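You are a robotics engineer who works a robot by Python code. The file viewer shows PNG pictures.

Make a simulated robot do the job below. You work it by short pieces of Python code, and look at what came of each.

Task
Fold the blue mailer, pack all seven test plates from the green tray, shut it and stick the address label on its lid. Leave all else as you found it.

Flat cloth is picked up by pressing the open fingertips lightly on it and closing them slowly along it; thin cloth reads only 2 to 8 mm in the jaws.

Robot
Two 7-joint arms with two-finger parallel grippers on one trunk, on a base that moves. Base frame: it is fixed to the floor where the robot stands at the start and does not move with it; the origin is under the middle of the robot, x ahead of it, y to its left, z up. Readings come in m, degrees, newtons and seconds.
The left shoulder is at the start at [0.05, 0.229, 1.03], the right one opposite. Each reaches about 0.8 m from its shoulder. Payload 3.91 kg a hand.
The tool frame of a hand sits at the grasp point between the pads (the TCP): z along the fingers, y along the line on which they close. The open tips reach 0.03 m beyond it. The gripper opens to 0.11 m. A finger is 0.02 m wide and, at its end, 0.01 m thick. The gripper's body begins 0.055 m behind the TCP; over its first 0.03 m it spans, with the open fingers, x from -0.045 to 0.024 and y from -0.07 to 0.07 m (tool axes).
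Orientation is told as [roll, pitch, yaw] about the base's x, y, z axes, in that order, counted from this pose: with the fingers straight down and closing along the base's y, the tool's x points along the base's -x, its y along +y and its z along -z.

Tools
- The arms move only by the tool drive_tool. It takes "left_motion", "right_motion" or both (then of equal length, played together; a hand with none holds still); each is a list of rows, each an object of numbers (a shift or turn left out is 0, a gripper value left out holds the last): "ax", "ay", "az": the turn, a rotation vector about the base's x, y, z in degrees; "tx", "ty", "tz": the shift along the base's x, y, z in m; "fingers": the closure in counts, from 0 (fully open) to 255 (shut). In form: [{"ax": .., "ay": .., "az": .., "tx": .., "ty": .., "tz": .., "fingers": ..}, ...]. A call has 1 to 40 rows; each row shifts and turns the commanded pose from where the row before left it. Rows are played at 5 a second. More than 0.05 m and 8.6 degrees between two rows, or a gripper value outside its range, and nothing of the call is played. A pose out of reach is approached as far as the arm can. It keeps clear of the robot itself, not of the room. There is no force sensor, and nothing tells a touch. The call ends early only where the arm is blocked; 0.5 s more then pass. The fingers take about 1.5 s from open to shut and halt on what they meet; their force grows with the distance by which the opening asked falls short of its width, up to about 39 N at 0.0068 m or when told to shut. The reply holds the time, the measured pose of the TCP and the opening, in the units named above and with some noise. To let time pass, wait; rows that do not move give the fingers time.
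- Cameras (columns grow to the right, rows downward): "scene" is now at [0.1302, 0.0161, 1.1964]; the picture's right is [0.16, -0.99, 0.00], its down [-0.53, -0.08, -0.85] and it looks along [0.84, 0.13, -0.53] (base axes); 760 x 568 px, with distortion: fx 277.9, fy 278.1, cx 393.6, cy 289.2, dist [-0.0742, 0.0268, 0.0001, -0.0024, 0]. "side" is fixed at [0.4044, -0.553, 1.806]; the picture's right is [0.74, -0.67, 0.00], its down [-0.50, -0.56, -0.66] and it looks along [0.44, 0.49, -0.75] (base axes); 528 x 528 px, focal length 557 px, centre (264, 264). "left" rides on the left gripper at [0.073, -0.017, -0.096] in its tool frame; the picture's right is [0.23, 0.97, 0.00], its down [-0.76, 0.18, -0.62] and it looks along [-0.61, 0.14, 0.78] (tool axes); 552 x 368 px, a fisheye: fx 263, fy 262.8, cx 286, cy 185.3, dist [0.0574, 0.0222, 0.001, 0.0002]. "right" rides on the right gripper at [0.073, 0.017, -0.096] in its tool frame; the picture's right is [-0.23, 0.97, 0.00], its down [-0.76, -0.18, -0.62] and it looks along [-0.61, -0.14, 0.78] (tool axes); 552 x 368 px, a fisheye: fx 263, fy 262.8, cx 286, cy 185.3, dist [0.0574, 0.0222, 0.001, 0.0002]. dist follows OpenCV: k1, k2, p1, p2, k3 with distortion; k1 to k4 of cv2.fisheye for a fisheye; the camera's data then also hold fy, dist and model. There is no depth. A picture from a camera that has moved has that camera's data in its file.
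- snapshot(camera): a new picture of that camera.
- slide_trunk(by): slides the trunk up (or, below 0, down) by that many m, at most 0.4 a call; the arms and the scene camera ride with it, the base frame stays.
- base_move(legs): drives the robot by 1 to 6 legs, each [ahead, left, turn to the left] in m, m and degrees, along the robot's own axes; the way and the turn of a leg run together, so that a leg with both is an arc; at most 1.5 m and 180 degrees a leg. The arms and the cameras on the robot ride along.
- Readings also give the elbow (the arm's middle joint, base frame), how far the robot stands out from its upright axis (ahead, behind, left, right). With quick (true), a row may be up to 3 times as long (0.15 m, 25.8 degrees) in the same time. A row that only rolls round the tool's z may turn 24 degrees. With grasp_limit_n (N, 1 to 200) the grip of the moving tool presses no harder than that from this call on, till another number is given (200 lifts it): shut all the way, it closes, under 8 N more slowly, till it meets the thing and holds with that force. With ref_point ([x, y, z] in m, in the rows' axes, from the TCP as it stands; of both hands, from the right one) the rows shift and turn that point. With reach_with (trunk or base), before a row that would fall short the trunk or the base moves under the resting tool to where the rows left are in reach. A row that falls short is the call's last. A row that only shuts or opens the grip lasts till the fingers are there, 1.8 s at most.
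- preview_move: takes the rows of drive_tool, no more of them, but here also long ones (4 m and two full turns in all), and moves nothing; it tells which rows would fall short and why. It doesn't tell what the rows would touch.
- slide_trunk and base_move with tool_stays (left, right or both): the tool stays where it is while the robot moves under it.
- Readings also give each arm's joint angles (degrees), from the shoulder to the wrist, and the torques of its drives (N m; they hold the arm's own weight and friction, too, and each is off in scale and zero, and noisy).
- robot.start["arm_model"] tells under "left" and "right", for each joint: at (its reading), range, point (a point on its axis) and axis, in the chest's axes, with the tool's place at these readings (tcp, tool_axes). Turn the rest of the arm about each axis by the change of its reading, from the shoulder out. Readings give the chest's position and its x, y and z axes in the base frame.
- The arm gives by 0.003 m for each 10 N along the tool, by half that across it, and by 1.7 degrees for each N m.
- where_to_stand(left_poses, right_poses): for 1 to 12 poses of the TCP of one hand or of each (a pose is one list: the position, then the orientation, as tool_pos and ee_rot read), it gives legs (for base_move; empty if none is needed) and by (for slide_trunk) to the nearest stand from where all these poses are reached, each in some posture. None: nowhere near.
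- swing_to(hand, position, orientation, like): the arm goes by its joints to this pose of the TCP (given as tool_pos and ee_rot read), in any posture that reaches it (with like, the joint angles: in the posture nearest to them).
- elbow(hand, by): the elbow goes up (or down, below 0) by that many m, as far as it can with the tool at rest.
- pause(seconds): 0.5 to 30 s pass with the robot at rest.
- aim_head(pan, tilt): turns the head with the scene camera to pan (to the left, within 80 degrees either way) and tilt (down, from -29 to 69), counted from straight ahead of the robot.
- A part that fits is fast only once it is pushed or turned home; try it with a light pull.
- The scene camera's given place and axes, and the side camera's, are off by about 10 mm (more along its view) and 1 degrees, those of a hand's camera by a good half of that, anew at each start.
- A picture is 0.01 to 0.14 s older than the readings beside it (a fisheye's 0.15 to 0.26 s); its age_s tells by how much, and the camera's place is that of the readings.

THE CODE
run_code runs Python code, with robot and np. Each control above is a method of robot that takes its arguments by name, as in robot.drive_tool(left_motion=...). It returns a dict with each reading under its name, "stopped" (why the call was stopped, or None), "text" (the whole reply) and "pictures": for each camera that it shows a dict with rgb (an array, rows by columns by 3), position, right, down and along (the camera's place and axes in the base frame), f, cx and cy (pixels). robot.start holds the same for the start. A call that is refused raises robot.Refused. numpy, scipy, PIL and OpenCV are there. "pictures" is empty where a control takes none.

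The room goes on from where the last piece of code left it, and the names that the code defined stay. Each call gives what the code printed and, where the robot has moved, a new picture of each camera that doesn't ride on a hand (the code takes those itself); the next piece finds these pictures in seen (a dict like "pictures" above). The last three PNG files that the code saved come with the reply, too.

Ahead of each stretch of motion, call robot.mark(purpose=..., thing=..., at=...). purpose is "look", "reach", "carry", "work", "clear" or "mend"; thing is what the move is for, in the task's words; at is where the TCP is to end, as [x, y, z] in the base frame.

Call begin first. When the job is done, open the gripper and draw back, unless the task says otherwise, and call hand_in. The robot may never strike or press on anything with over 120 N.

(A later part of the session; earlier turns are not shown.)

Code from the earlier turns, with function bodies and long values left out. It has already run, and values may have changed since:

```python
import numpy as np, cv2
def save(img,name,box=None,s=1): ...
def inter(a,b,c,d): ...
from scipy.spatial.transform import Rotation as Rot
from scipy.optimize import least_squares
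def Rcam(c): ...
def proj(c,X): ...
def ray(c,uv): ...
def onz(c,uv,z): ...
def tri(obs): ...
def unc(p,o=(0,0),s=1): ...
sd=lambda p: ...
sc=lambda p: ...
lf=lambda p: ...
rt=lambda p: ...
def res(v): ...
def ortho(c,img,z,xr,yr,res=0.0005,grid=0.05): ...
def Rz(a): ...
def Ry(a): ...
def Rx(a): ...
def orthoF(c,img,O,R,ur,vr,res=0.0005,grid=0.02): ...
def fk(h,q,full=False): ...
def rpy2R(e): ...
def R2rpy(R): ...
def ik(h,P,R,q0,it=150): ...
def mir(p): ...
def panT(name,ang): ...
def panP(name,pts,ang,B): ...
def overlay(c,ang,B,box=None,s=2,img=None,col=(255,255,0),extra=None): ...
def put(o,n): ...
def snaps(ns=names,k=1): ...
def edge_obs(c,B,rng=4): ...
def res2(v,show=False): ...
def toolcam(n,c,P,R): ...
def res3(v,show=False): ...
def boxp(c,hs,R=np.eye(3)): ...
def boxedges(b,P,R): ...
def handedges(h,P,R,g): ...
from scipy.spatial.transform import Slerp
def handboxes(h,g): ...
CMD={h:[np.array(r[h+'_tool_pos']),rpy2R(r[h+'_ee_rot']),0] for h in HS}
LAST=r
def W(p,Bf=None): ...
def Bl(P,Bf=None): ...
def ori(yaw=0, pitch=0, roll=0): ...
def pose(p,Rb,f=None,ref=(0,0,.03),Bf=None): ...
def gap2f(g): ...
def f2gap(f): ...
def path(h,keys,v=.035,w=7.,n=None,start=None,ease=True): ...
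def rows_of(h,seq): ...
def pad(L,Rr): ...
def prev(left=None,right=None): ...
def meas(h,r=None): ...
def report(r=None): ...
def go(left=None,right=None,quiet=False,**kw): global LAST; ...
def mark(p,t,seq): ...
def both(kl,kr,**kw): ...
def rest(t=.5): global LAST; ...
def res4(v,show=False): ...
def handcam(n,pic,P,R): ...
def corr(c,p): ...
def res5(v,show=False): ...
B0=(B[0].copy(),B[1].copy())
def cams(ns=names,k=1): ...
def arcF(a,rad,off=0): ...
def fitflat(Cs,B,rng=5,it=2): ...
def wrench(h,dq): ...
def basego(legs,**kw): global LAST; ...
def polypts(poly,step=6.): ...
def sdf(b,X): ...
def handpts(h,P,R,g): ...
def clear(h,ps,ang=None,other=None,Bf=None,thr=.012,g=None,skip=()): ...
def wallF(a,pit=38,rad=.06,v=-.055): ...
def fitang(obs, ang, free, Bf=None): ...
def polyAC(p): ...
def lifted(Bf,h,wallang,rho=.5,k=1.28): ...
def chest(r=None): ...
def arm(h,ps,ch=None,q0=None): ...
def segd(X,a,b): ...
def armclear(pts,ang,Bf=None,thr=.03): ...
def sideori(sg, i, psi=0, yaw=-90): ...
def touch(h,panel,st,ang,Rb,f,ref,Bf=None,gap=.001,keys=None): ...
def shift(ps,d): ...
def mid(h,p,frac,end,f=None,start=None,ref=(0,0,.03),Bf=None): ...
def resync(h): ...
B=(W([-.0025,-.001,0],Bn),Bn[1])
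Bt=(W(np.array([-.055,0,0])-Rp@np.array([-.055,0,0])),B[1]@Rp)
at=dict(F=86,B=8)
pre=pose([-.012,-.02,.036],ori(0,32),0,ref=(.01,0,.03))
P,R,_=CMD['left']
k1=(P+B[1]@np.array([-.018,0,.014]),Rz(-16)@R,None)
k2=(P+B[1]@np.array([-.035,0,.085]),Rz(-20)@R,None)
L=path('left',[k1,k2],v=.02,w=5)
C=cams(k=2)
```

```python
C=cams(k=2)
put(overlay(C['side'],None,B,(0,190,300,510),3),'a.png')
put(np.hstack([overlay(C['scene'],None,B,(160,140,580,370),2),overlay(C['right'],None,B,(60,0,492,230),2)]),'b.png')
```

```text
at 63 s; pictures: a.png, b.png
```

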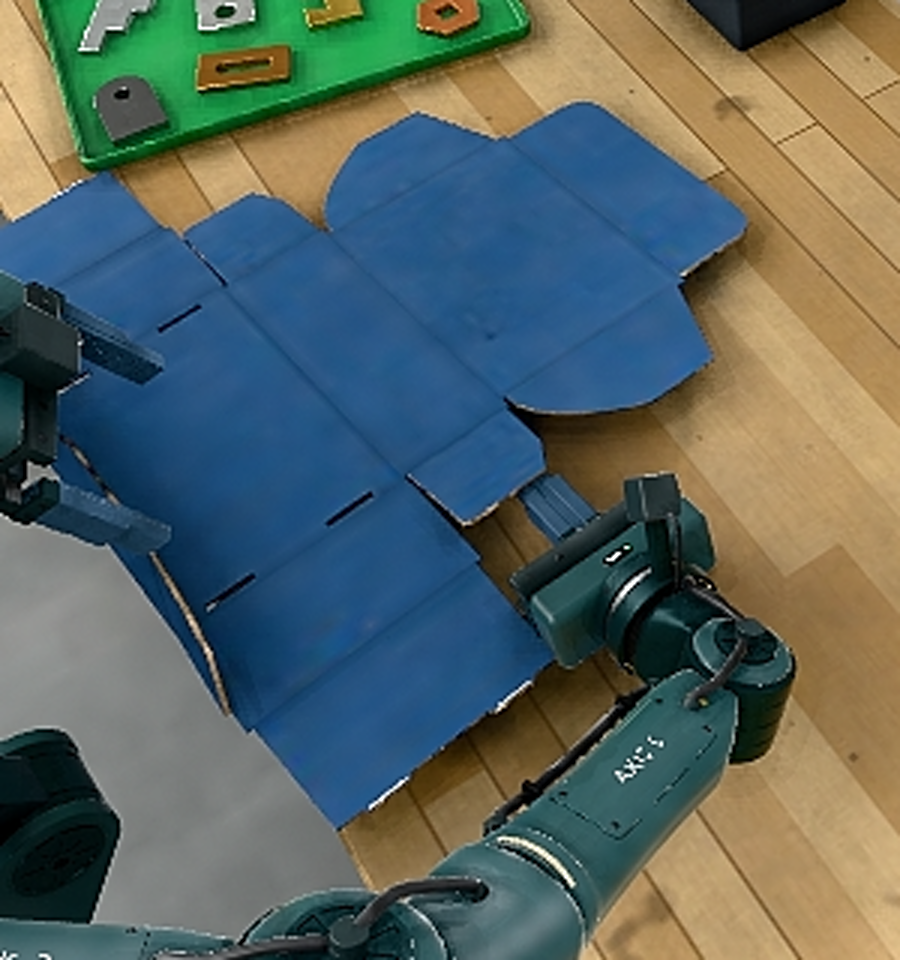

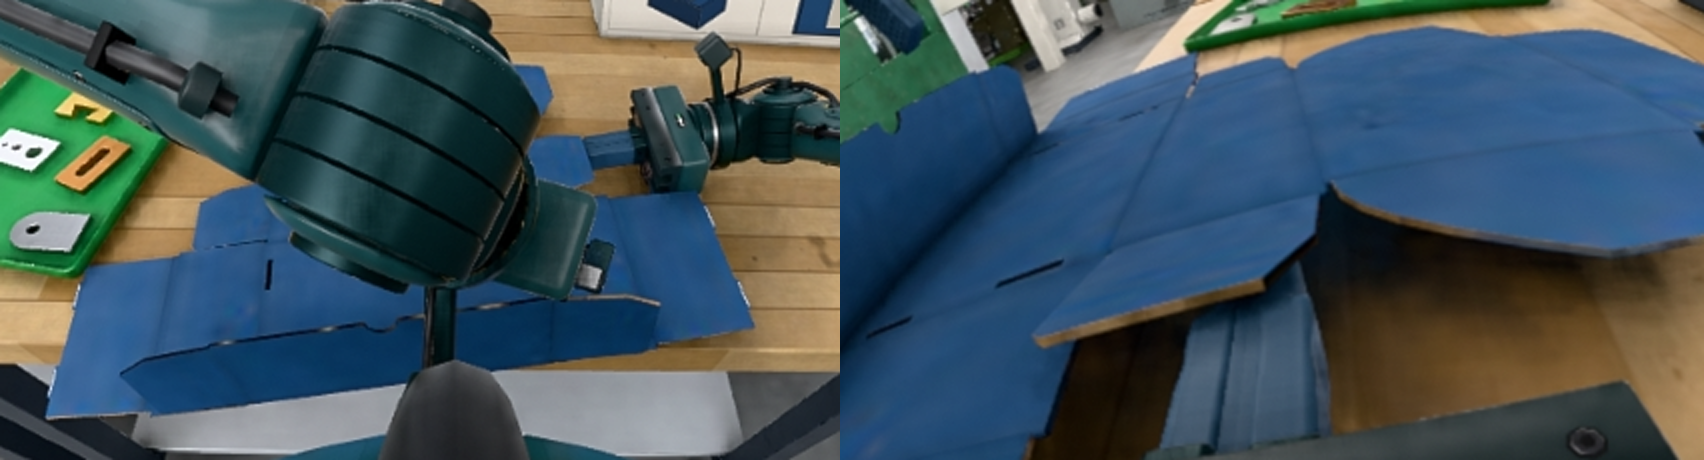

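```python
def fitall(obs,ang,free,Bf,dof6=True,prior=None):
    def mk(x):
        a=dict(ang); a.update(zip(free,x[6:])); 
        if dof6: return a,(Bf[0]+Bf[1]@x[:3]/1000,Bf[1]@Rot.from_euler('xyz',x[3:6],degrees=True).as_matrix())
        return a,(Bf[0]+Bf[1]@np.array([x[0],x[1],0])/1000,Bf[1]@Rz(x[5]))
    x0=np.r_[np.zeros(6),[ang.get(k,0) for k in free]]
    def f(x):
        a,Bx=mk(x); return np.r_[np.concatenate([proj(c,panP(n,[p],a,Bx))[0]-uv for c,uv,n,p in obs]),(x-x0)/(prior or 60)]
    s=least_squares(f,x0,loss='soft_l1'); a,Bx=mk(s.x)
    print('pose',s.x[:6].round(1),{k:round(float(a[k]),1) for k in free},'res',np.abs(s.fun[:2*len(obs)]).reshape(-1,2).max(1).round(1).tolist())
    return a,Bx
def ob(cam,o,s,lst,dx=0,dy=0): return [(C[cam],unc((p[0]-dx,p[1]-dy),o,s),n,q) for p,n,q in lst]
obs=ob('side',(0,190),3,[((340,828),'iR',(-73,-288)),((479,561),'oR',(80,-202)),((406,474),'base',(80,-119)),((227,286),'base',(80,119)),((107,172),'iL',(73,288)),((350,508),'base',(42,-114)),((231,591),'base',(-42,-114)),((180,318),'base',(42,114)),((506,400),'B',(161,-110)),((329,231),'B',(161,110)),((712,356),'wR',(284,-182)),((418,113),'wL',(284,182)),((682,279),'lid',(316,-107)),((503,139),'lid',(316,107)),((547,470),'eBR',(143,-193)),((465,524),'eBR',(85,-191))])
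obs+=ob('scene',(160,140),2,[((753,328),'iR',(-73,-288)),((700,194),'iR',(73,-288)),((48,417),'iL',(-73,288)),((86,267),'iL',(73,288)),((378,321),'F',(-161,0)),((121,375),'eFL',(-143,193)),((660,303),'eFR',(-143,-193)),((270,275),'base',(42,114))])
obs+=ob('right',(60,0),2,[((1035,338),'eBR',(85,-191)),((1265,281),'eBR',(143,-193)),((1316,237),'eBR',(155,-170)),((1330,184),'B',(161,-110)),((1030,274),'base',(42,-114))],840)
a,Bx=fitall(obs,dict(F=90),['F','B','lid','eBR','eFL','eFR','oL','oR'],B)
print('finger tip in blank frame',Bl(meas('right')[0]+meas('right')[1][:,2]*.03,Bx))
put(np.hstack([overlay(C['side'],a,Bx,(0,190,300,510),2),overlay(C['left'],a,Bx,(30,0,540,320),2)]),'b.png')
print(clear('right',CMD['right'],a,Bf=Bx,thr=.02))
```

```text
pose [-15.   49.   18.3  -5.7  -1.5   6.4] {'F': 101.6, 'B': -1.8, 'lid': -0.1, 'eBR': 11.6, 'eFL': -1.8, 'eFR': -1.7, 'oL': 3.6, 'oR': -1.6} res [2.5, 0.6, 2.2, 0.8, 0.8, 1.3, 1.4, 0.7, 1.7, 1.7, 1.5, 0.6, 0.3, 1.5, 1.7, 1.4, 2.1, 0.5, 0.3, 1.4, 1.3, 0.3, 0.2, 0.4, 3.5, 1.2, 0.2, 3.2, 0.9]
finger tip in blank frame [ 0.1388 -0.164  -0.0033]
[('tip1', 'eBR', 1), ('fing1', 'eBR', 5), ('tip-1', 'eBR', 1), ('fing-1', 'eBR', 5), ('rail', 'iR', 3), ('rail', 'table', 7)]
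at 63 s; pictures: b.png
```

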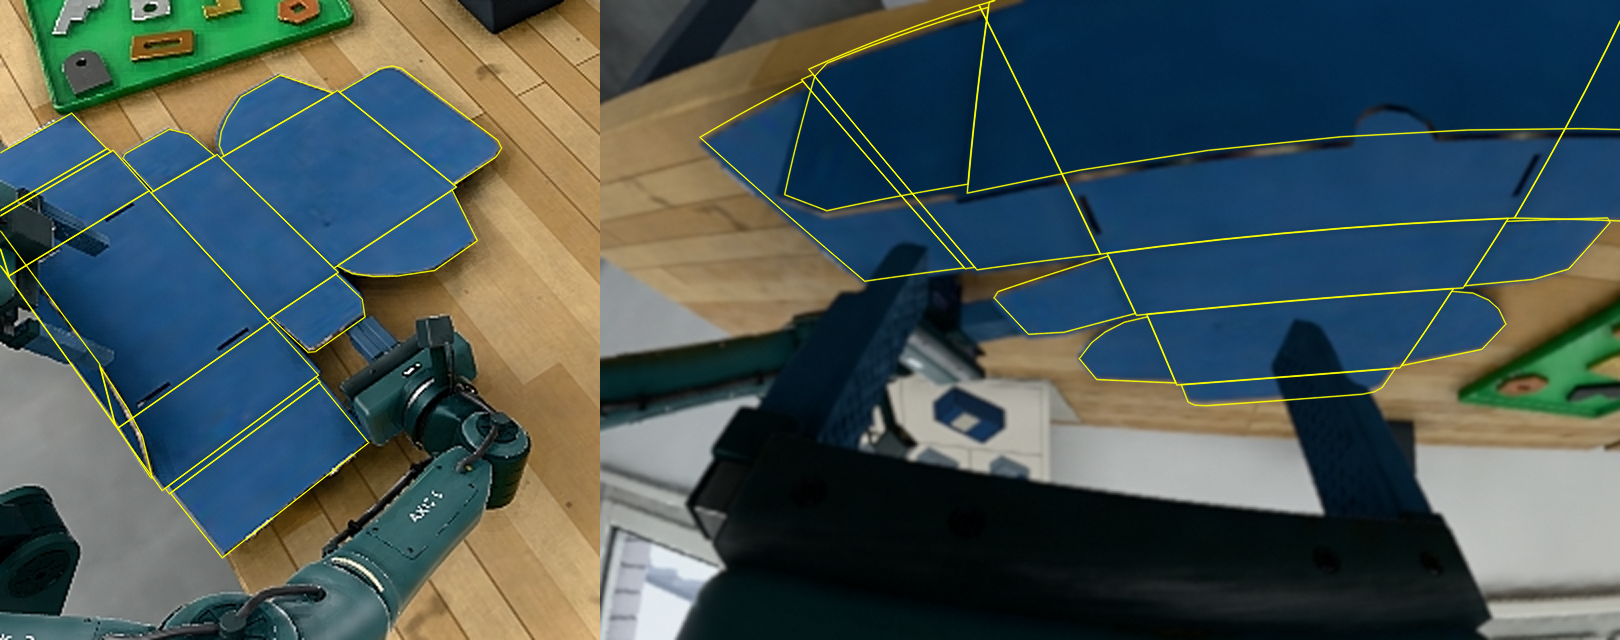

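```python
aS,BS=a,Bx
def onpanel(name,st,ang,Bf,Rloc,f=None,ref=(0,0,.03)):
    Rp,tp=panT(name,ang); R=Bf[1]@Rp@Rloc; return (panP(name,[st],ang,Bf)[0]-R@np.array(ref),R,f)
# left grip on F: tool z towards hinge (+u in flat frame), tool x = +v
RF=np.array([[0,1,0],[0,0,1],[1,0,0]],float).T; print(np.linalg.det(RF))
gl=onpanel('F',(-110,0),aS,BS,RF,gap2f(.025)); up=onpanel('F',(-188,0),aS,BS,RF,gap2f(.05))
L=path('left',[mid('left',Bl(up[0])+[0,-.02,-.005],.7,up,gap2f(.07)),up],v=.03)
prev(L)
for i,s in enumerate(L):
    c=clear('left',s,aS,CMD['right'],Bf=BS,thr=.02)
    if c: print(i,c)
# right grip on the back right ear
def RE(gam):
    z=np.array([-np.sin(np.radians(gam)),np.cos(np.radians(gam)),0]); x=np.array([z[1],-z[0],0]); return np.array([x,np.cross(z,x),z]).T
def baseAt(hinge,pitch,Bf):
    R=Ry(pitch); return (W(np.array(hinge)-R@np.array([-.08,0,0]),Bf),Bf[1]@R)
B=(W([-.146,0,0],B0),B0[1])
q=None;ql=None
for al,F_,pit,h in ((0,78,27,.18),(30,76,27,.18),(60,72,27,.18),(90,68,27,.18),(110,65,27,.18),(130,63,27,.18),(100,80,10,.08),(86,87,0,0)):
    an=dict(F=F_,B=al); Bq=baseAt([-.08,0,h],pit,B)
    pr=onpanel('eBR',(122,-119),an,Bq,RE(20),255); pl=onpanel('F',(-110,0),an,Bq,RF,255)
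    q,e,pts=arm('right',pr,None,q); ql,el,ptl=arm('left',pl,None,ql)
    print(al,clear('right',pr,an,pl,Bf=Bq,skip=('eBR','B')),armclear(pts,an,Bq),q.round(),round(e,1),'| L',clear('left',pl,an,Bf=Bq,skip=('F',)),armclear(ptl,an,Bq),ql.round(),round(el,1))
```

```text
1.0
13 rows: every row is in reach
0 [('tip-1', 'F', 17), ('tip-1', 'eFR', 19)]
0 [('rail', 'table', 6), ('wrist', 'table', -7), ('cam', 'table', -10), ('brk', 'table', 4)] [('fore', 'iR', 15)] [  77.   31. -122.   50.   25.   97.  -10.] 0.0 | L [] [] [  90.   12.  -67.  101.  111. -112.    5.] 0.0
30 [] [] [  83.   35. -120.   55.   14.   91.  -33.] 0.0 | L [] [] [  90.   12.  -67.  103.  110. -111.    6.] 0.0
60 [] [] [  90.   43. -116.   69.    3.   78.  -54.] 0.0 | L [] [] [  91.   13.  -68.  106.  108. -110.    8.] 0.0
90 [] [] [  94.   53. -112.   86.   -7.   63.  -74.] 0.0 | L [] [] [  92.   13.  -68.  109.  105. -110.   10.] 0.0
110 [('rail', 'sR', 9), ('rail', 'iR', 7)] [] [  94.   60. -109.   97.  -13.   52.  -87.] 0.0 | L [] [] [  93.   13.  -68.  111.  104. -109.   11.] 0.0
130 [('rail', 'oR', 5), ('rail', 'sR', -1), ('rail', 'iR', -9)] [] [  91.   66. -106.  107.  -18.   42. -103.] 0.0 | L [] [('fore', 'tuck', 16)] [  94.   13.  -68.  113.  103. -109.   12.] 0.0
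100 [] [] [  85.   58. -107.   94.  -13.   49. -101.] 0.0 | L [] [] [  84.   15.  -79.  118.   89. -101.   11.] 0.0
86 [] [] [  79.   53. -107.   86.  -10.   51. -105.] 0.0 | L [] [] [ 77.  16. -88. 119.  75. -95.  12.] 0.0
at 63 s; pictures: scene, side
```

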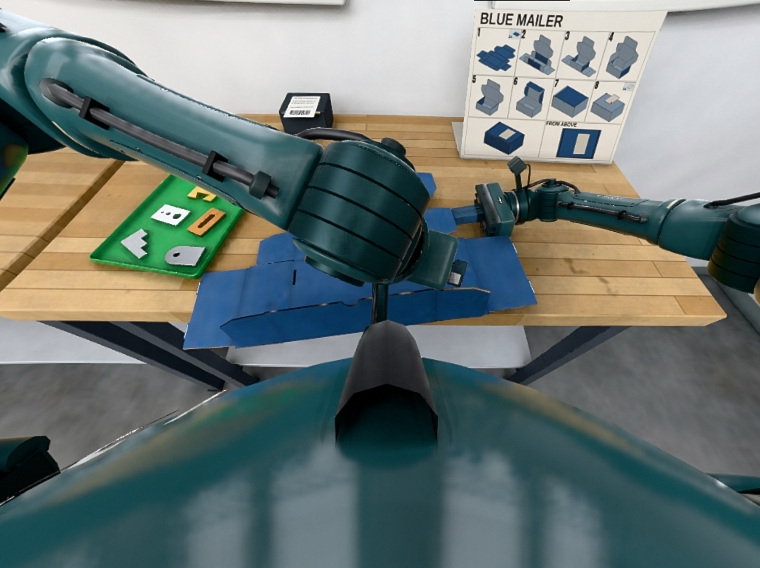

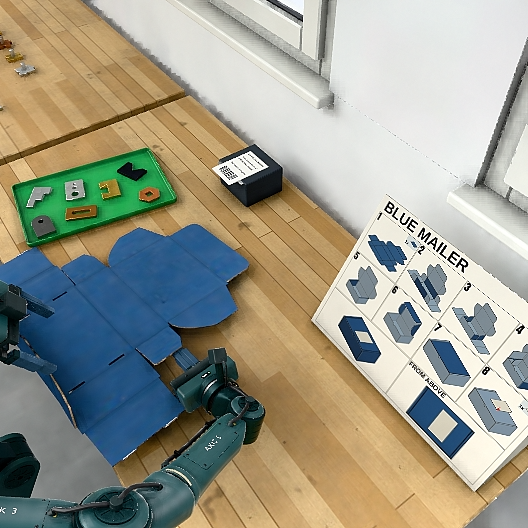

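```python
up=onpanel('F',(-190,0),aS,BS,RF,gap2f(.05))
L=path('left',[mid('left',Bl(up[0]+up[1][:,2]*.03)+[0,-.02,.006],.7,up,gap2f(.07)),up],v=.03)
for i,s in enumerate(L):
    c=clear('left',s,aS,CMD['right'],Bf=BS,thr=.02)
    if c: print(i,c)
mark('mend','blue mailer: front wall',L)
go(L)
C=cams(k=1)
put(np.hstack([overlay(C['scene'],aS,BS,(160,140,580,370),2),overlay(C['left'],aS,BS,(60,0,492,230),2)]),'b.png')
```

```text
0 [('tip-1', 'F', 15), ('tip-1', 'eFR', 17)]
1 [('tip-1', 'F', 19)]
left tip [-83.7  52.  124.8] dev [-0.8  0.2  0.9] rdev [-0.1 -0.1 -0.1] gap 0.0504 q [94, 32, -86, 122, 106, -87, 5] tq [11.86, -0.56, 5.97, -0.98, 0.32, -0.05, -0.02]
right tip [134.4 -99.3  34.8] dev [-0.1 -0.2 -0.1] rdev [-0.2 -0.   0. ] gap 0.0001 q [74, 38, -108, 61, 3, 67, -118] tq [15.33, 1.2, 6.27, -0.3, 0.84, 0.45, -0.01]
t 65.6 chest [0.1495, 0.1441, 1.1795] stopped None
at 66 s; pictures: scene, side, b.png
```

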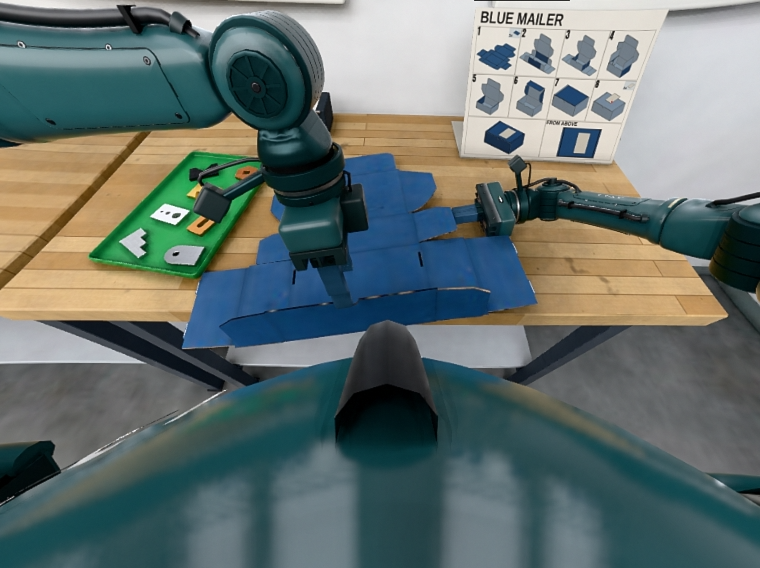

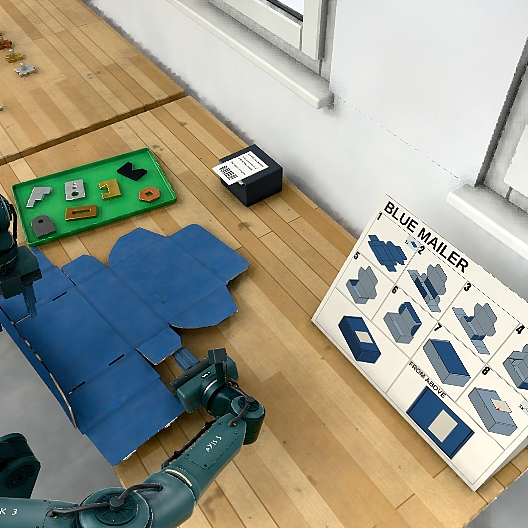

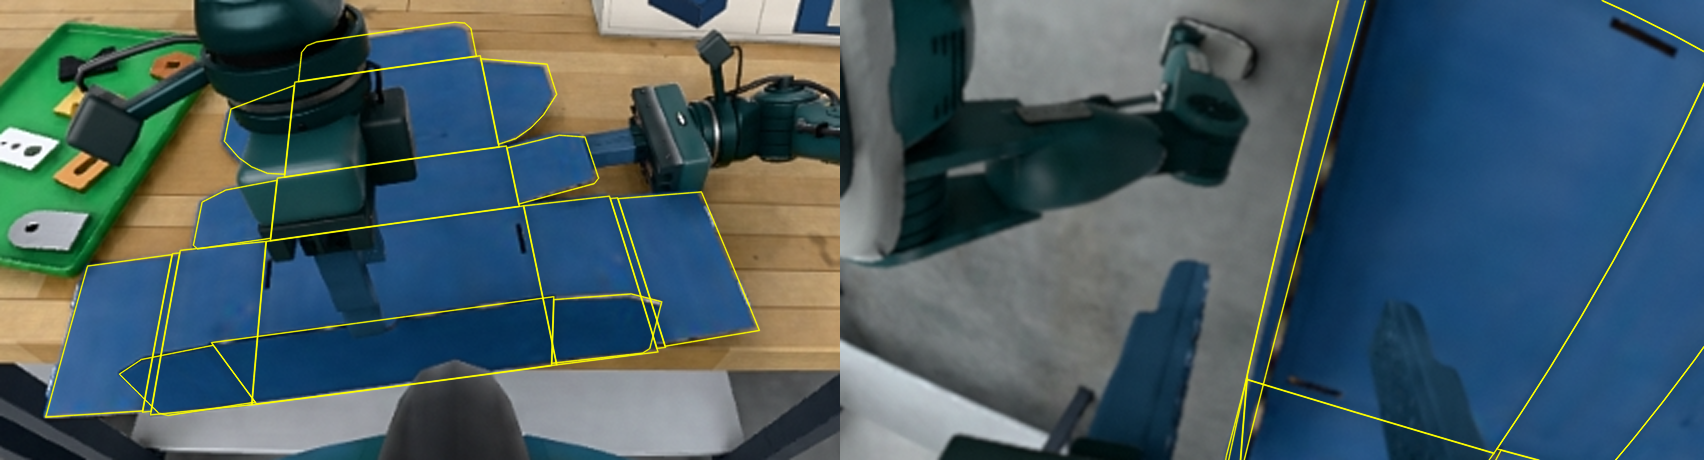

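```python
aS=dict(aS,F=103.5); ANG=dict(F=103)
gl=onpanel('F',(-110,0),aS,BS,RF,gap2f(.022))
L=path('left',[gl],v=.025); mark('mend','blue mailer: front wall',L)
go(L+[(gl[0],gl[1],255)])
aL,Bx=lifted(B,.18,88,rho=.42); print({k:round(float(x)) for k,x in aL.items()})
pl=onpanel('F',(-110,0),aL,Bx,RF,255)
def RE(gam):
    z=np.array([-np.sin(np.radians(gam)),np.cos(np.radians(gam)),0]); x=np.array([z[1],-z[0],0]); return np.array([x,np.cross(z,x),z]).T
pw=onpanel('eBR',(126+37,-119-96),aL,Bx,RE(21),gap2f(.06))
Rr=path('right',[mid('right',[.145,-.19,.042],.03,pw),mid('right',[.15,-.245,.075],.45,pw,gap2f(.02)),pw])
L=path('left',[pl],n=len(Rr))
prev(L,Rr)
for i in range(len(L)):
    # blank guess: rides with the left hand, far end on the table
    t=np.linalg.norm(L[i][0]-CMD['left'][0])/np.linalg.norm(pl[0]-CMD['left'][0])
    Bq=(BS[0]*(1-t)+Bx[0]*t,Slerp([0,1],Rot.from_matrix([BS[1],Bx[1]]))(min(t,1)).as_matrix())
    c=clear('right',Rr[i],dict(F=90),Bf=Bq)
    if c: print(i,c)
```

```text
left tip [-97.3  42.1  46.7] dev [-2.3 -0.5  1.3] rdev [-0.1 -0.1 -0.2] gap 0.0028 q [85, 31, -92, 122, 95, -81, 6] tq [11.58, -0.32, 5.71, 0.47, 0.28, 0.07, -0.09]
right tip [134.3 -99.2  34.8] dev [-0.2 -0.1 -0.1] rdev [-0.2 -0.   0. ] gap 0.0001 q [74, 38, -108, 61, 3, 67, -118] tq [15.8, 1.27, 6.14, -0.44, 0.78, 0.38, -0.08]
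t 67.9 chest [0.1494, 0.1441, 1.1795] stopped None
{'B': -10, 'lid': -5, 'tuck': 0, 'oL': -2, 'sL': -1, 'iL': -1, 'F': 76, 'oR': -2, 'sR': -1, 'iR': -1}
22 rows: right hand would fall short: row 10, 11, 12, 13, 14, 15, 16, 18 (row 10: joint 6 at its end (1 is at the shoulder); short by 0.007 m and 6.0 degrees; the last pose is in reach with the trunk moved by -0.15 m; with reach_with the robot looks for a place from which the rows are in reach)
0 [('tip1', 'eBR', -5), ('fing1', 'eBR', 6), ('tip-1', 'eBR', -5), ('fing-1', 'eBR', 6), ('rail', 'iR', 4), ('rail', 'table', 7)]
1 [('tip1', 'eBR', -3), ('tip-1', 'eBR', -4), ('rail', 'iR', 5), ('rail', 'table', 7)]
2 [('rail', 'iR', 10), ('rail', 'table', 8)]
3 [('rail', 'table', 10)]
4 [('rail', 'table', 9)]
5 [('rail', 'table', 7)]
6 [('rail', 'table', 6)]
7 [('rail', 'table', 6)]
8 [('rail', 'table', 8)]
9 [('rail', 'table', 9)]
10 [('rail', 'table', 12)]
at 68 s; pictures: scene, side
```

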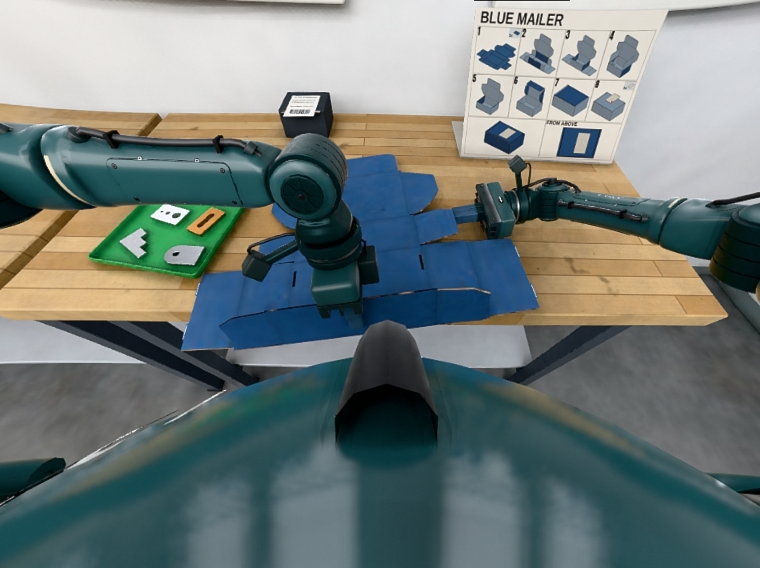

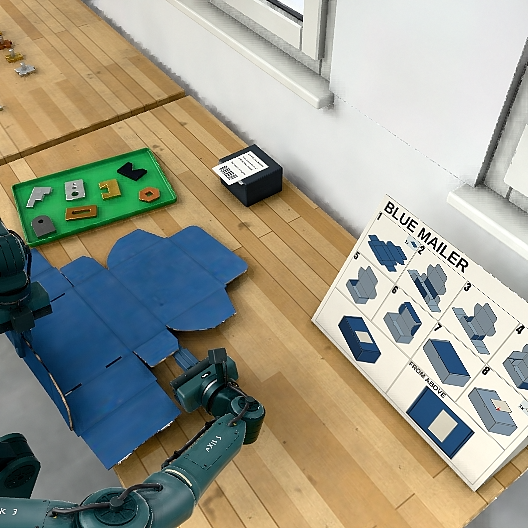

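```python
aL,Bx=lifted(B,.165,88,rho=.42); print({k:round(float(x)) for k,x in aL.items()})
pl=onpanel('F',(-110,0),aL,Bx,RF,255)
pw=onpanel('eBR',(130+10,-119-92),aL,Bx,RE(7),gap2f(.06)); print(Bl(pw[0]))
Rr=path('right',[mid('right',[.138,-.175,.046],.03,pw),mid('right',[.135,-.222,.085],.45,pw,gap2f(.02)),pw])
L=path('left',[pl],n=len(Rr)-5)
t=prev(L,Rr); L,Rr=pad(L,Rr)
for i in range(len(L)):
    tt=np.linalg.norm(L[i][0]-CMD['left'][0])/np.linalg.norm(pl[0]-CMD['left'][0])
    Bq=(BS[0]*(1-tt)+Bx[0]*tt,Slerp([0,1],Rot.from_matrix([BS[1],Bx[1]]))(min(tt,1)).as_matrix())
    c=clear('right',Rr[i],dict(F=90,B=aL['B']*tt),Bf=Bq)
    if c: print(i,c)
```

```text
{'B': -10, 'lid': -5, 'tuck': 0, 'oL': -2, 'sL': -1, 'iL': -1, 'F': 76, 'oR': -2, 'sR': -1, 'iR': -1}
[ 0.136  -0.2408  0.1094]
21 rows: every row is in reach
0 [('tip1', 'eBR', -5), ('fing1', 'eBR', 6), ('tip-1', 'eBR', -4), ('fing-1', 'eBR', 6), ('rail', 'iR', 3), ('rail', 'table', 7)]
1 [('tip1', 'eBR', -4), ('tip-1', 'eBR', -4), ('rail', 'iR', 3), ('rail', 'table', 9)]
2 [('rail', 'iR', 7), ('rail', 'table', 11)]
at 68 s; pictures: scene, side
```

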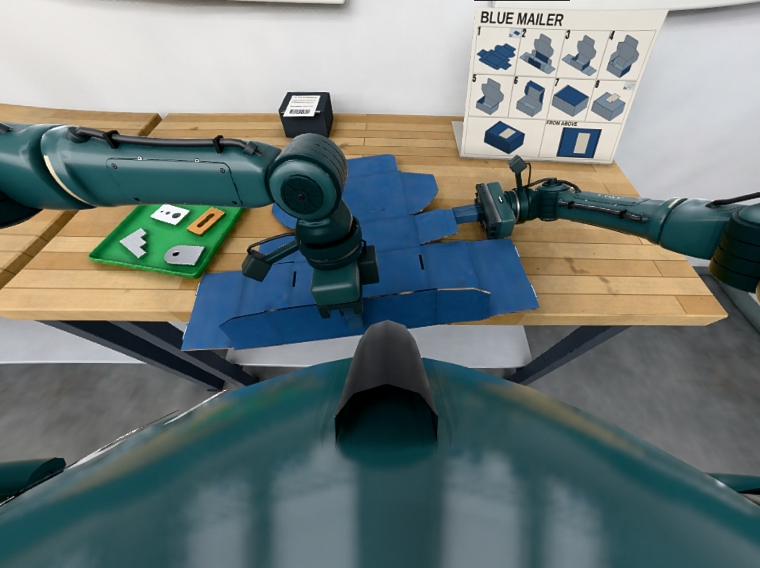

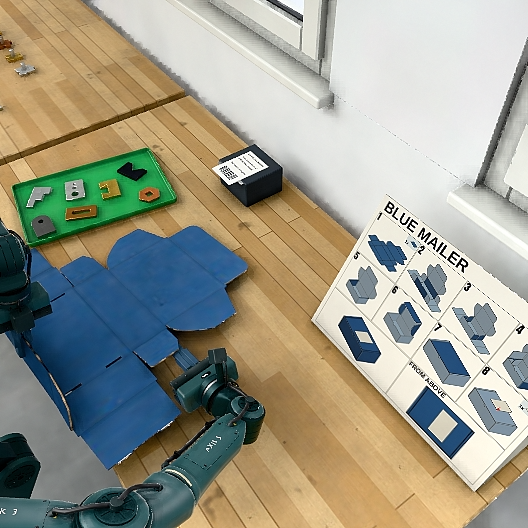

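```python
mark('mend','blue mailer: back wall',Rr)
go(L,Rr)
C=cams(k=1)
put(np.hstack([overlay(C['side'],aL,Bx,(0,190,300,510),2),overlay(C['right'],aL,Bx,(30,0,540,320),2)]),'b.png')
```

```text
left tip [-83.5   0.4 197.6] dev [-2.4  0.4  2.6] rdev [-0.1 -0.   0.1] gap 0.0028 q [106, 17, -81, 116, 108, -96, 11] tq [11.83, 0.96, 5.87, -1.85, -0.09, -0.09, -0.05]
right tip [ 132.2 -210.2  111.2] dev [-0.4  0.8  0.5] rdev [-0.1  0.2 -0.1] gap 0.0595 q [82, 42, -122, 50, 22, 93, -10] tq [15.84, 1.74, 4.55, -2.53, 0.66, 0.33, 0.03]
t 72.6 chest [0.1485, 0.1449, 1.1777] stopped None
at 73 s; pictures: scene, side, b.png
```

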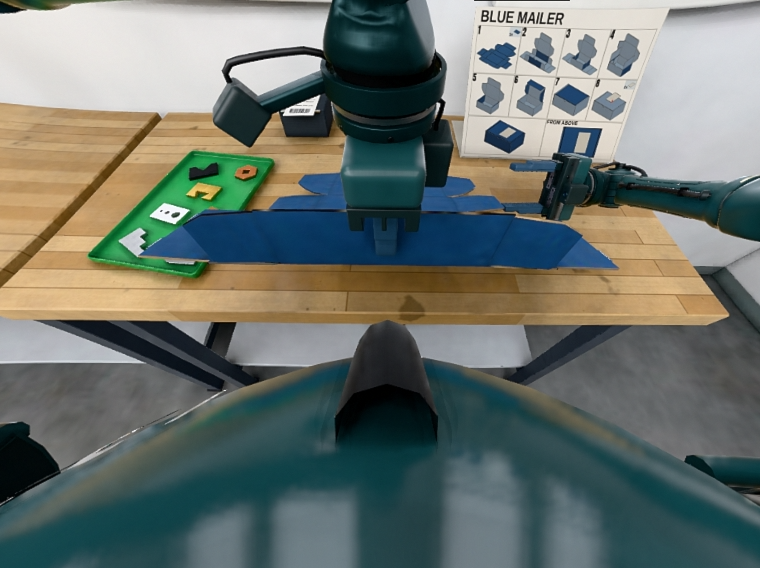

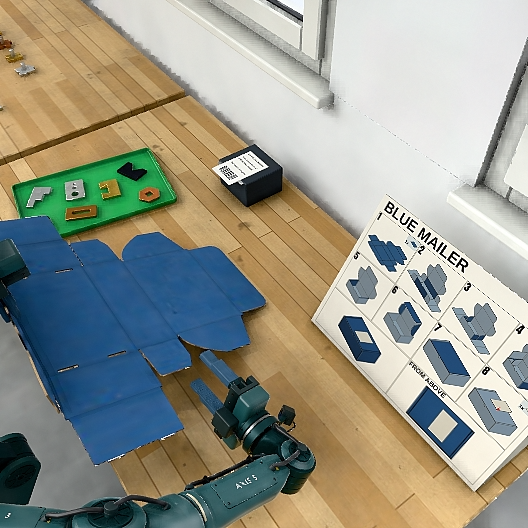

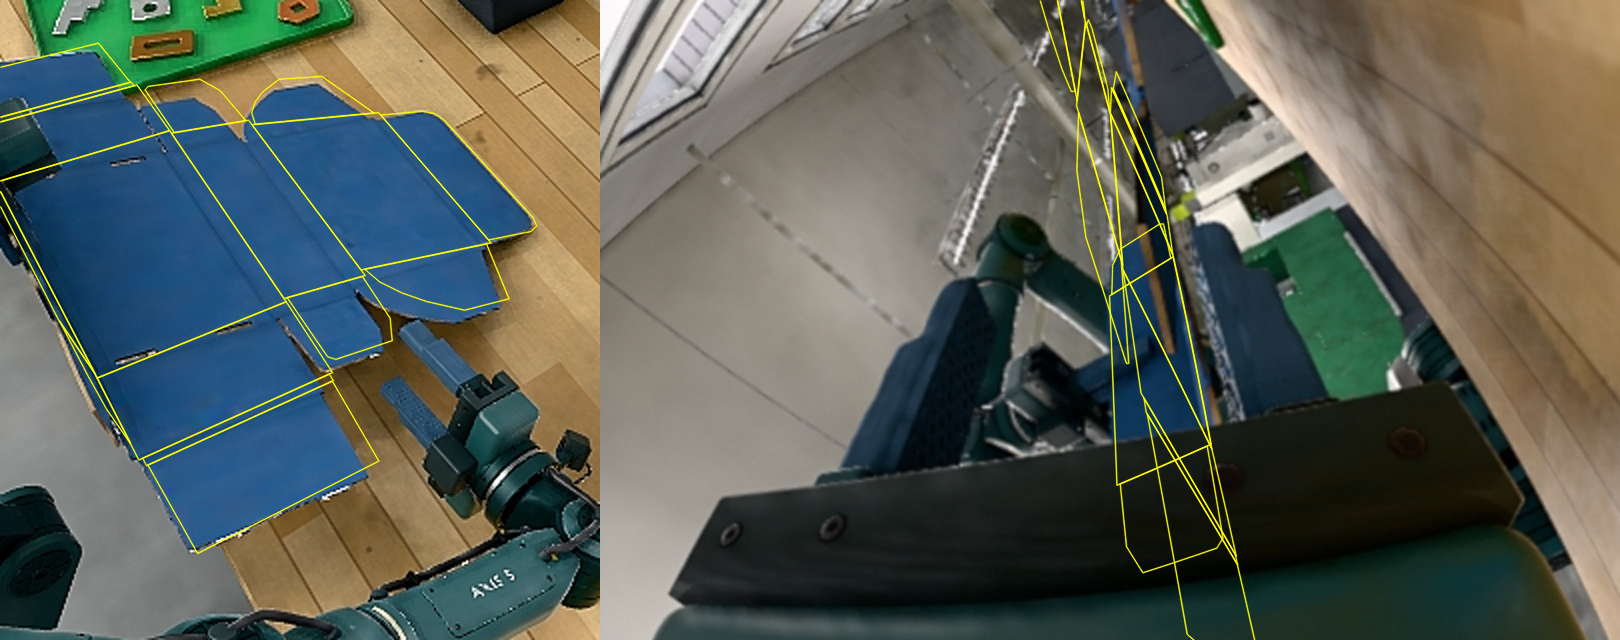

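```python
C=cams(k=2)
put(overlay(C['side'],None,Bx,(0,200,290,480),3),'a.png')
put(np.hstack([overlay(C['scene'],None,Bx,(420,160,640,280),3),overlay(C['right'],None,Bx,(250,100,390,220),3)]),'b.png')
```

```text
at 73 s; pictures: a.png, b.png
```

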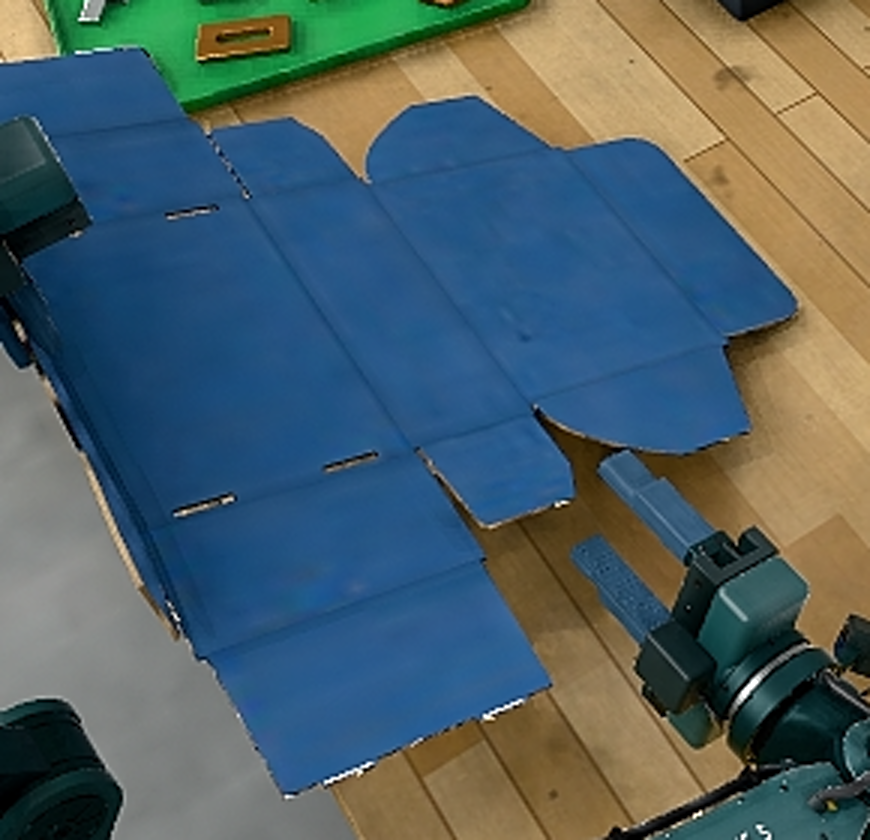

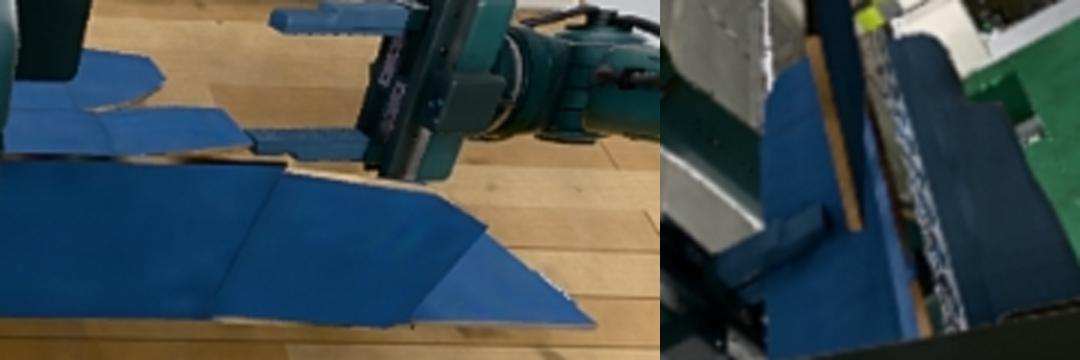

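```python
obs=ob('side',(0,200),3,[((286,797),'iR',(-73,-288)),((550,685),'iR',(73,-288)),((484,559),'oR',(80,-202)),((417,448),'base',(80,-119)),((248,197),'base',(80,119)),((146,49),'iL',(73,288)),((351,462),'base',(42,-114)),((205,505),'base',(-42,-114)),((191,212),'base',(42,114)),((535,406),'B',(161,-110)),((368,183),'B',(161,110)),((750,431),'wR',(284,-182)),((474,97),'wL',(284,182)),((724,340),'lid',(316,-107)),((560,150),'lid',(316,107)),((574,500),'eBR',(143,-193)),((484,527),'eBR',(85,-191)),((197,657),'oR',(-80,-202))])
obs+=ob('scene',(420,160),3,[((598,327),'iR',(-73,-288)),((287,166),'F',(-161,-117)),((487,228),'eFR',(-143,-193)),((213,320),'F',(-80,-119)),((223,108),'eBR',(143,-193)),((252,146),'eBR',(85,-191)),((149,57),'wR',(284,-182))])
obs+=ob('right',(250,100),3,[((856,230),'eBR',(85,-191))],660)
a,Bq=fitall(obs,dict(F=72,eBR=8),['F','B','lid','eBR','oR'],Bx)
print('hinge',Bl(panP('base',[(-80,0)],a,Bq)[0]),'base rpy',Rot.from_matrix(B[1].T@Bq[1]).as_euler('xyz',degrees=True))
P,R=meas('left'); Rp,tp=panT('F',a); Rw_=Bq[1]@Rp
print('left tip in F',(Rw_.T@(P+R[:,2]*.03-Bq[0]-Bq[1]@tp)),Rot.from_matrix(Rw_.T@R@RF.T).as_rotvec(degrees=True))
aH,BH=a,Bq
```

```text
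pose [ -5.    1.8 -11.7   0.4   9.5   0.1] {'F': 65.9, 'B': -0.1, 'lid': 0.6, 'eBR': 7.7, 'oR': -1.2} res [0.4, 0.7, 0.5, 0.7, 0.4, 2.3, 0.3, 0.4, 0.4, 2.2, 0.3, 1.0, 0.6, 0.8, 1.0, 0.9, 0.7, 0.5, 0.2, 0.8, 3.7, 2.2, 0.4, 0.5, 0.7, 0.6]
hinge [-0.0835  0.0017  0.1673] base rpy [ 0.4055 21.2239  0.1154]
left tip in F [-0.1103 -0.0011  0.0016] [-0.2014  0.8386 -0.4699]
at 73 s; pictures: none, as the robot has not moved
```

```python
a0=dict(F=66,B=0,eBR=0)
k1=onpanel('eBR',(128+13,-119-80),dict(a0,eBR=4),BH,RE(8),gap2f(.055))
k2=onpanel('eBR',(128,-119),dict(a0,eBR=3),BH,RE(12),gap2f(.03))
Rr=path('right',[k1,k2],v=.02)
prev(None,Rr)
for s in Rr: print(clear('right',s,aH,Bf=BH,thr=.008),end='')
FO=[(al,onpanel('eBR',(128,-119),dict(a0,B=al,eBR=3*(1-min(1,al/40))),BH,RE(12),255)) for al in np.r_[2,6,np.linspace(13,125,16),130,132]]
q=None
for al,s in FO[::3]+FO[-1:]:
    an=dict(a0,B=al); q,e,pts=arm('right',s,None,q); print(al,clear('right',s,an,CMD['left'],Bf=BH,skip=('eBR','B')),armclear(pts,an,BH),q.round(),clear('left',CMD['left'],an,Bf=BH,skip=('F',)),armclear(arm('left',CMD['left'])[2],an,BH))
t=prev(None,Rr+[s for al,s in FO])
```

```text
7 rows: every row is in reach
[][][][][][][]2.0 [] [] [  82.   37. -122.   60.   20.   84.  -15.] [] []
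20.46666666666667 [] [] [  84.   40. -119.   63.   16.   81.  -30.] [] []
42.86666666666667 [] [] [  86.   44. -115.   69.   10.   76.  -48.] [] []
65.26666666666667 [] [] [  89.   49. -111.   78.    4.   68.  -64.] [] []
87.66666666666667 [] [] [  89.   56. -107.   89.   -2.   59.  -81.] [] []
110.06666666666666 [('rail', 'oR', 9), ('rail', 'sR', 3), ('rail', 'iR', 1)] [] [  87.   62. -103.   98.   -6.   51. -100.] [] []
130.0 [('rail', 'oR', 4), ('rail', 'sR', -2), ('rail', 'iR', -12)] [] [  82.   67.  -99.  106.   -8.   44. -119.] [('wrist', 'tuck', 11)] [('fore', 'tuck', -1)]
132.0 [('rail', 'oR', 3), ('rail', 'sR', -3), ('rail', 'iR', -13), ('neck', 'iR', 12)] [] [  82.   67.  -98.  106.   -8.   44. -121.] [('rail', 'lid', 10), ('rail', 'tuck', 7), ('wrist', 'tuck', 1)] [('fore', 'tuck', -11)]
27 rows: every row is in reach
at 73 s; pictures: scene, side
```

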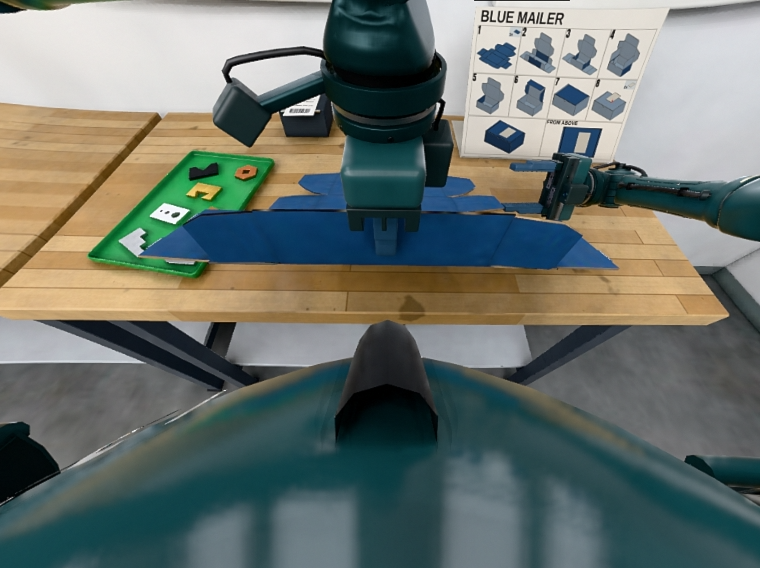

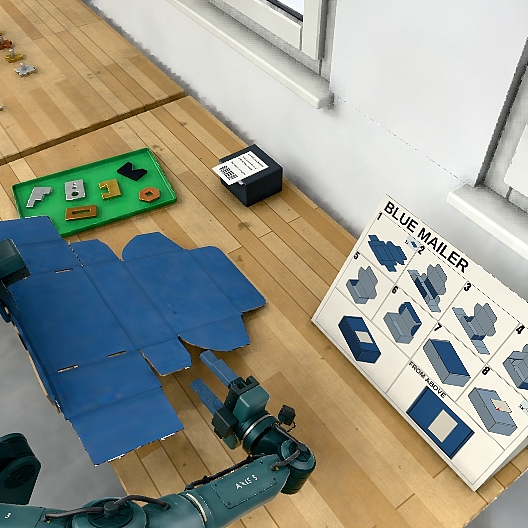

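```python
mark('reach','blue mailer: back wall',Rr)
go(right=Rr+[(k2[0],k2[1],255)])
s=[x for al,x in FO if al<90]; mark('work','blue mailer: back wall',s)
go(right=s)
C=cams(k=1); an=dict(a0,B=87.7)
put(np.hstack([overlay(C['side'],an,BH,(0,150,300,490),2),overlay(C['scene'],an,BH,(200,0,640,340),2)]),'b.png')
```

```text
left tip [-83.5   0.4 197.4] dev [-2.4  0.4  2.4] rdev [-0.1 -0.   0.1] gap 0.0028 q [105, 17, -81, 116, 107, -95, 11] tq [11.74, 0.49, 5.85, -2.01, -0.05, -0.12, -0.06]
right tip [ 109.5 -116.3   91.1] dev [-0.8  0.7 -0.2] rdev [-0.1 -0.1  0.1] gap 0.0025 q [81, 36, -120, 59, 19, 84, -13] tq [16.0, 1.64, 5.51, -1.7, 0.75, 0.47, -0.03]
t 75.0 chest [0.1485, 0.1442, 1.1817] stopped None
left tip [-83.9   0.5 197.2] dev [-2.8  0.5  2.2] rdev [-0.   0.1  0. ] gap 0.0028 q [105, 17, -82, 116, 107, -95, 11] tq [12.61, 0.65, 6.05, -2.43, -0.45, -0.04, 0.08]
right tip [  86.2 -118.2  152.2] dev [ 1.3 -0.9 -0.4] rdev [ 0.1  0.3 -0.3] gap 0.0022 q [87, 55, -106, 88, -3, 59, -81] tq [12.28, 0.38, 6.96, -0.49, 0.56, 0.39, -0.22]
t 78.0 chest [0.1483, 0.1441, 1.1845] stopped None
at 78 s; pictures: scene, side, b.png
```

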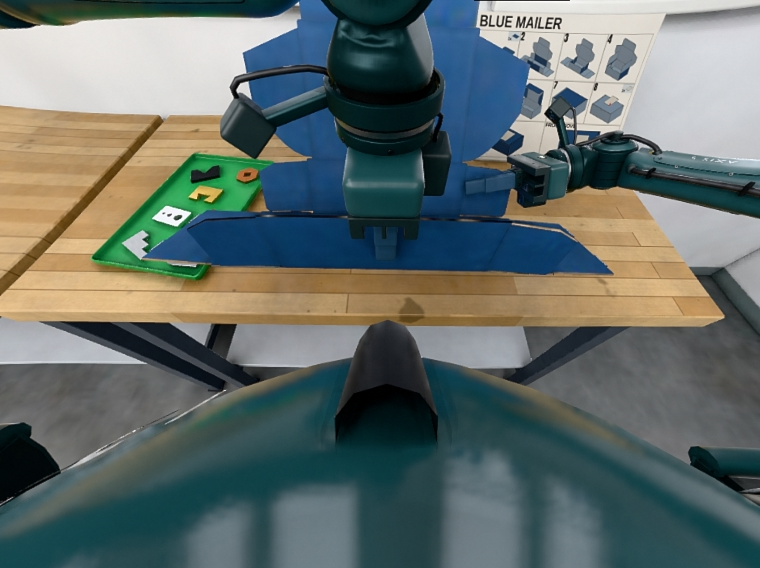

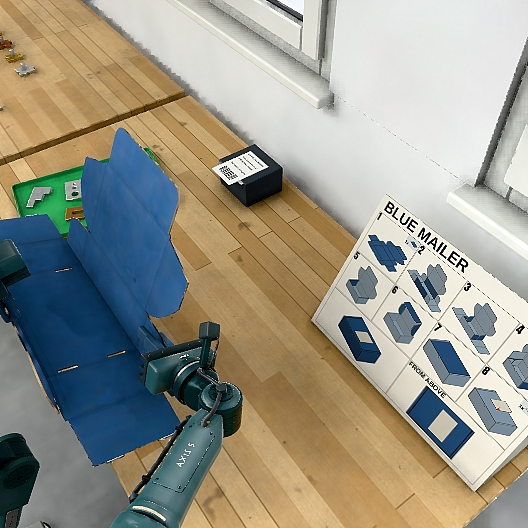

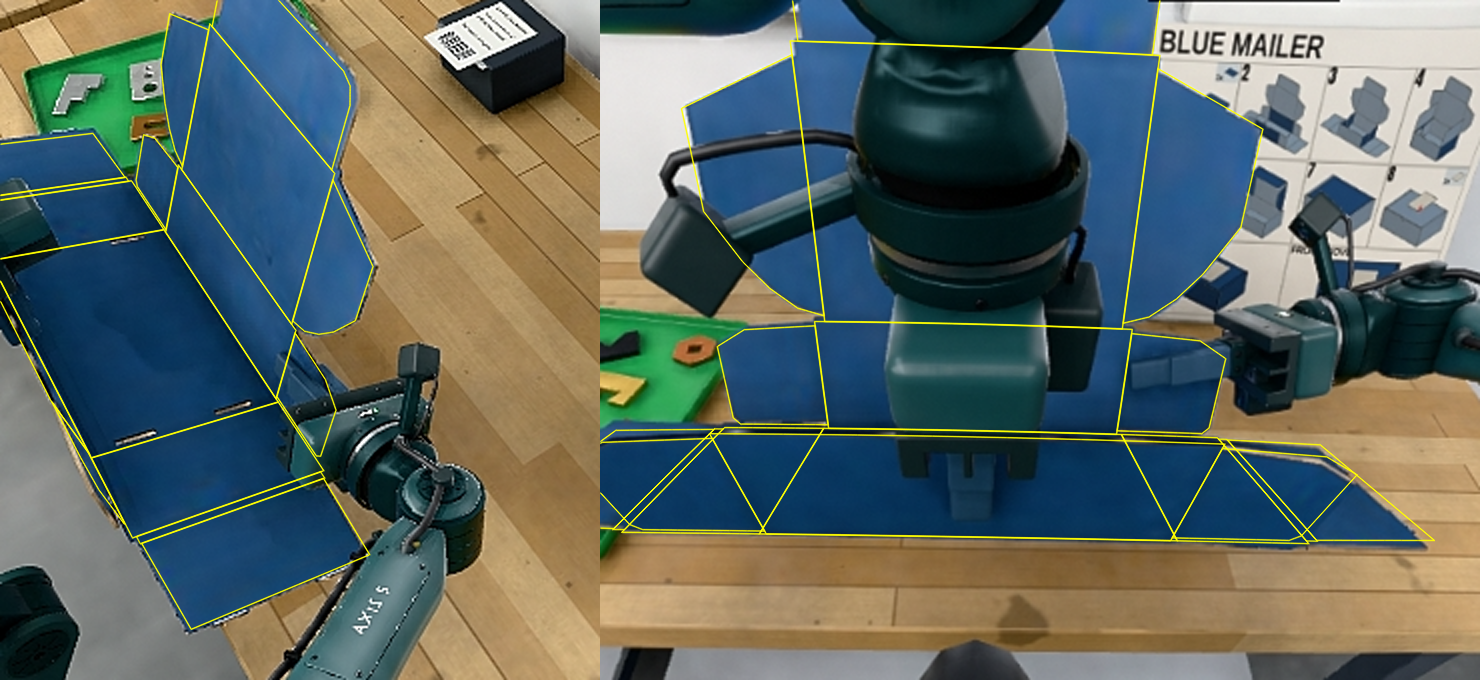

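```python
s=[x for al,x in FO if al>90]; mark('work','blue mailer: back wall',s)
go(right=s)
C1=cams(('side',)); an=dict(a0,B=132); o1=overlay(C1['side'],an,BH,(0,150,300,490),2)
def relto(name,ang,Bf,ps):
    Rp,tp=panT(name,ang); Rw=Bf[1]@Rp; tw=Bf[0]+Bf[1]@tp; return Rw.T@(ps[0]-tw),Rw.T@ps[1]
def fromrel(name,ang,Bf,rel,f=None):
    Rp,tp=panT(name,ang); Rw=Bf[1]@Rp; tw=Bf[0]+Bf[1]@tp; return (tw+Rw@rel[0],Rw@rel[1],f)
def lerpB(B1,B2,t): return (B1[0]*(1-t)+B2[0]*t,Slerp([0,1],Rot.from_matrix([B1[1],B2[1]]))(t).as_matrix())
def sm(t): t=np.clip(t,0,1); return t*t*(3-2*t)
relL=relto('F',an,BH,CMD['left']); relR=relto('B',an,BH,CMD['right'])
B=(W([-.107,0,.0004],B0),B0[1]); L=[];Rr=[]
for t in np.arange(1,15)/14:
    a_=dict(F=66+20*sm(t),B=132-46*sm(t*1.5)); Bq=lerpB(BH,(B[0]+[0,0,.001],B[1]),sm(t))
    L.append(fromrel('F',a_,Bq,relL)); Rr.append(fromrel('B',a_,Bq,relR))
    c=clear('right',Rr[-1],a_,L[-1],Bf=Bq,skip=('eBR','B'),thr=.003)
    if c: print(t,c)
t=prev(L,Rr); put(o1,'a.png')
```

```text
left tip [-83.8   0.5 197.1] dev [-2.7  0.4  2.1] rdev [ 0.2  0.1 -0.2] gap 0.0028 q [106, 16, -81, 116, 108, -96, 10] tq [11.9, 0.96, 6.17, -2.55, -0.62, 0.02, 0.12]
right tip [  47.9 -118.5  154.2] dev [-0.7 -1.2  0.6] rdev [ 0.2  0.1 -0.1] gap 0.0022 q [82, 67, -99, 106, -8, 44, -121] tq [10.28, 1.31, 6.9, 0.76, 0.34, 0.43, -0.25]
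t 79.8 chest [0.1482, 0.1444, 1.1774] stopped None
0.07142857142857142 [('rail', 'sR', -3), ('rail', 'iR', -12)]
0.14285714285714285 [('rail', 'sR', -2), ('rail', 'iR', -10)]
0.21428571428571427 [('rail', 'sR', 0), ('rail', 'iR', -6)]
0.2857142857142857 [('rail', 'sR', 2), ('rail', 'iR', -1)]
14 rows: every row is in reach
at 80 s; pictures: scene, side, a.png
```

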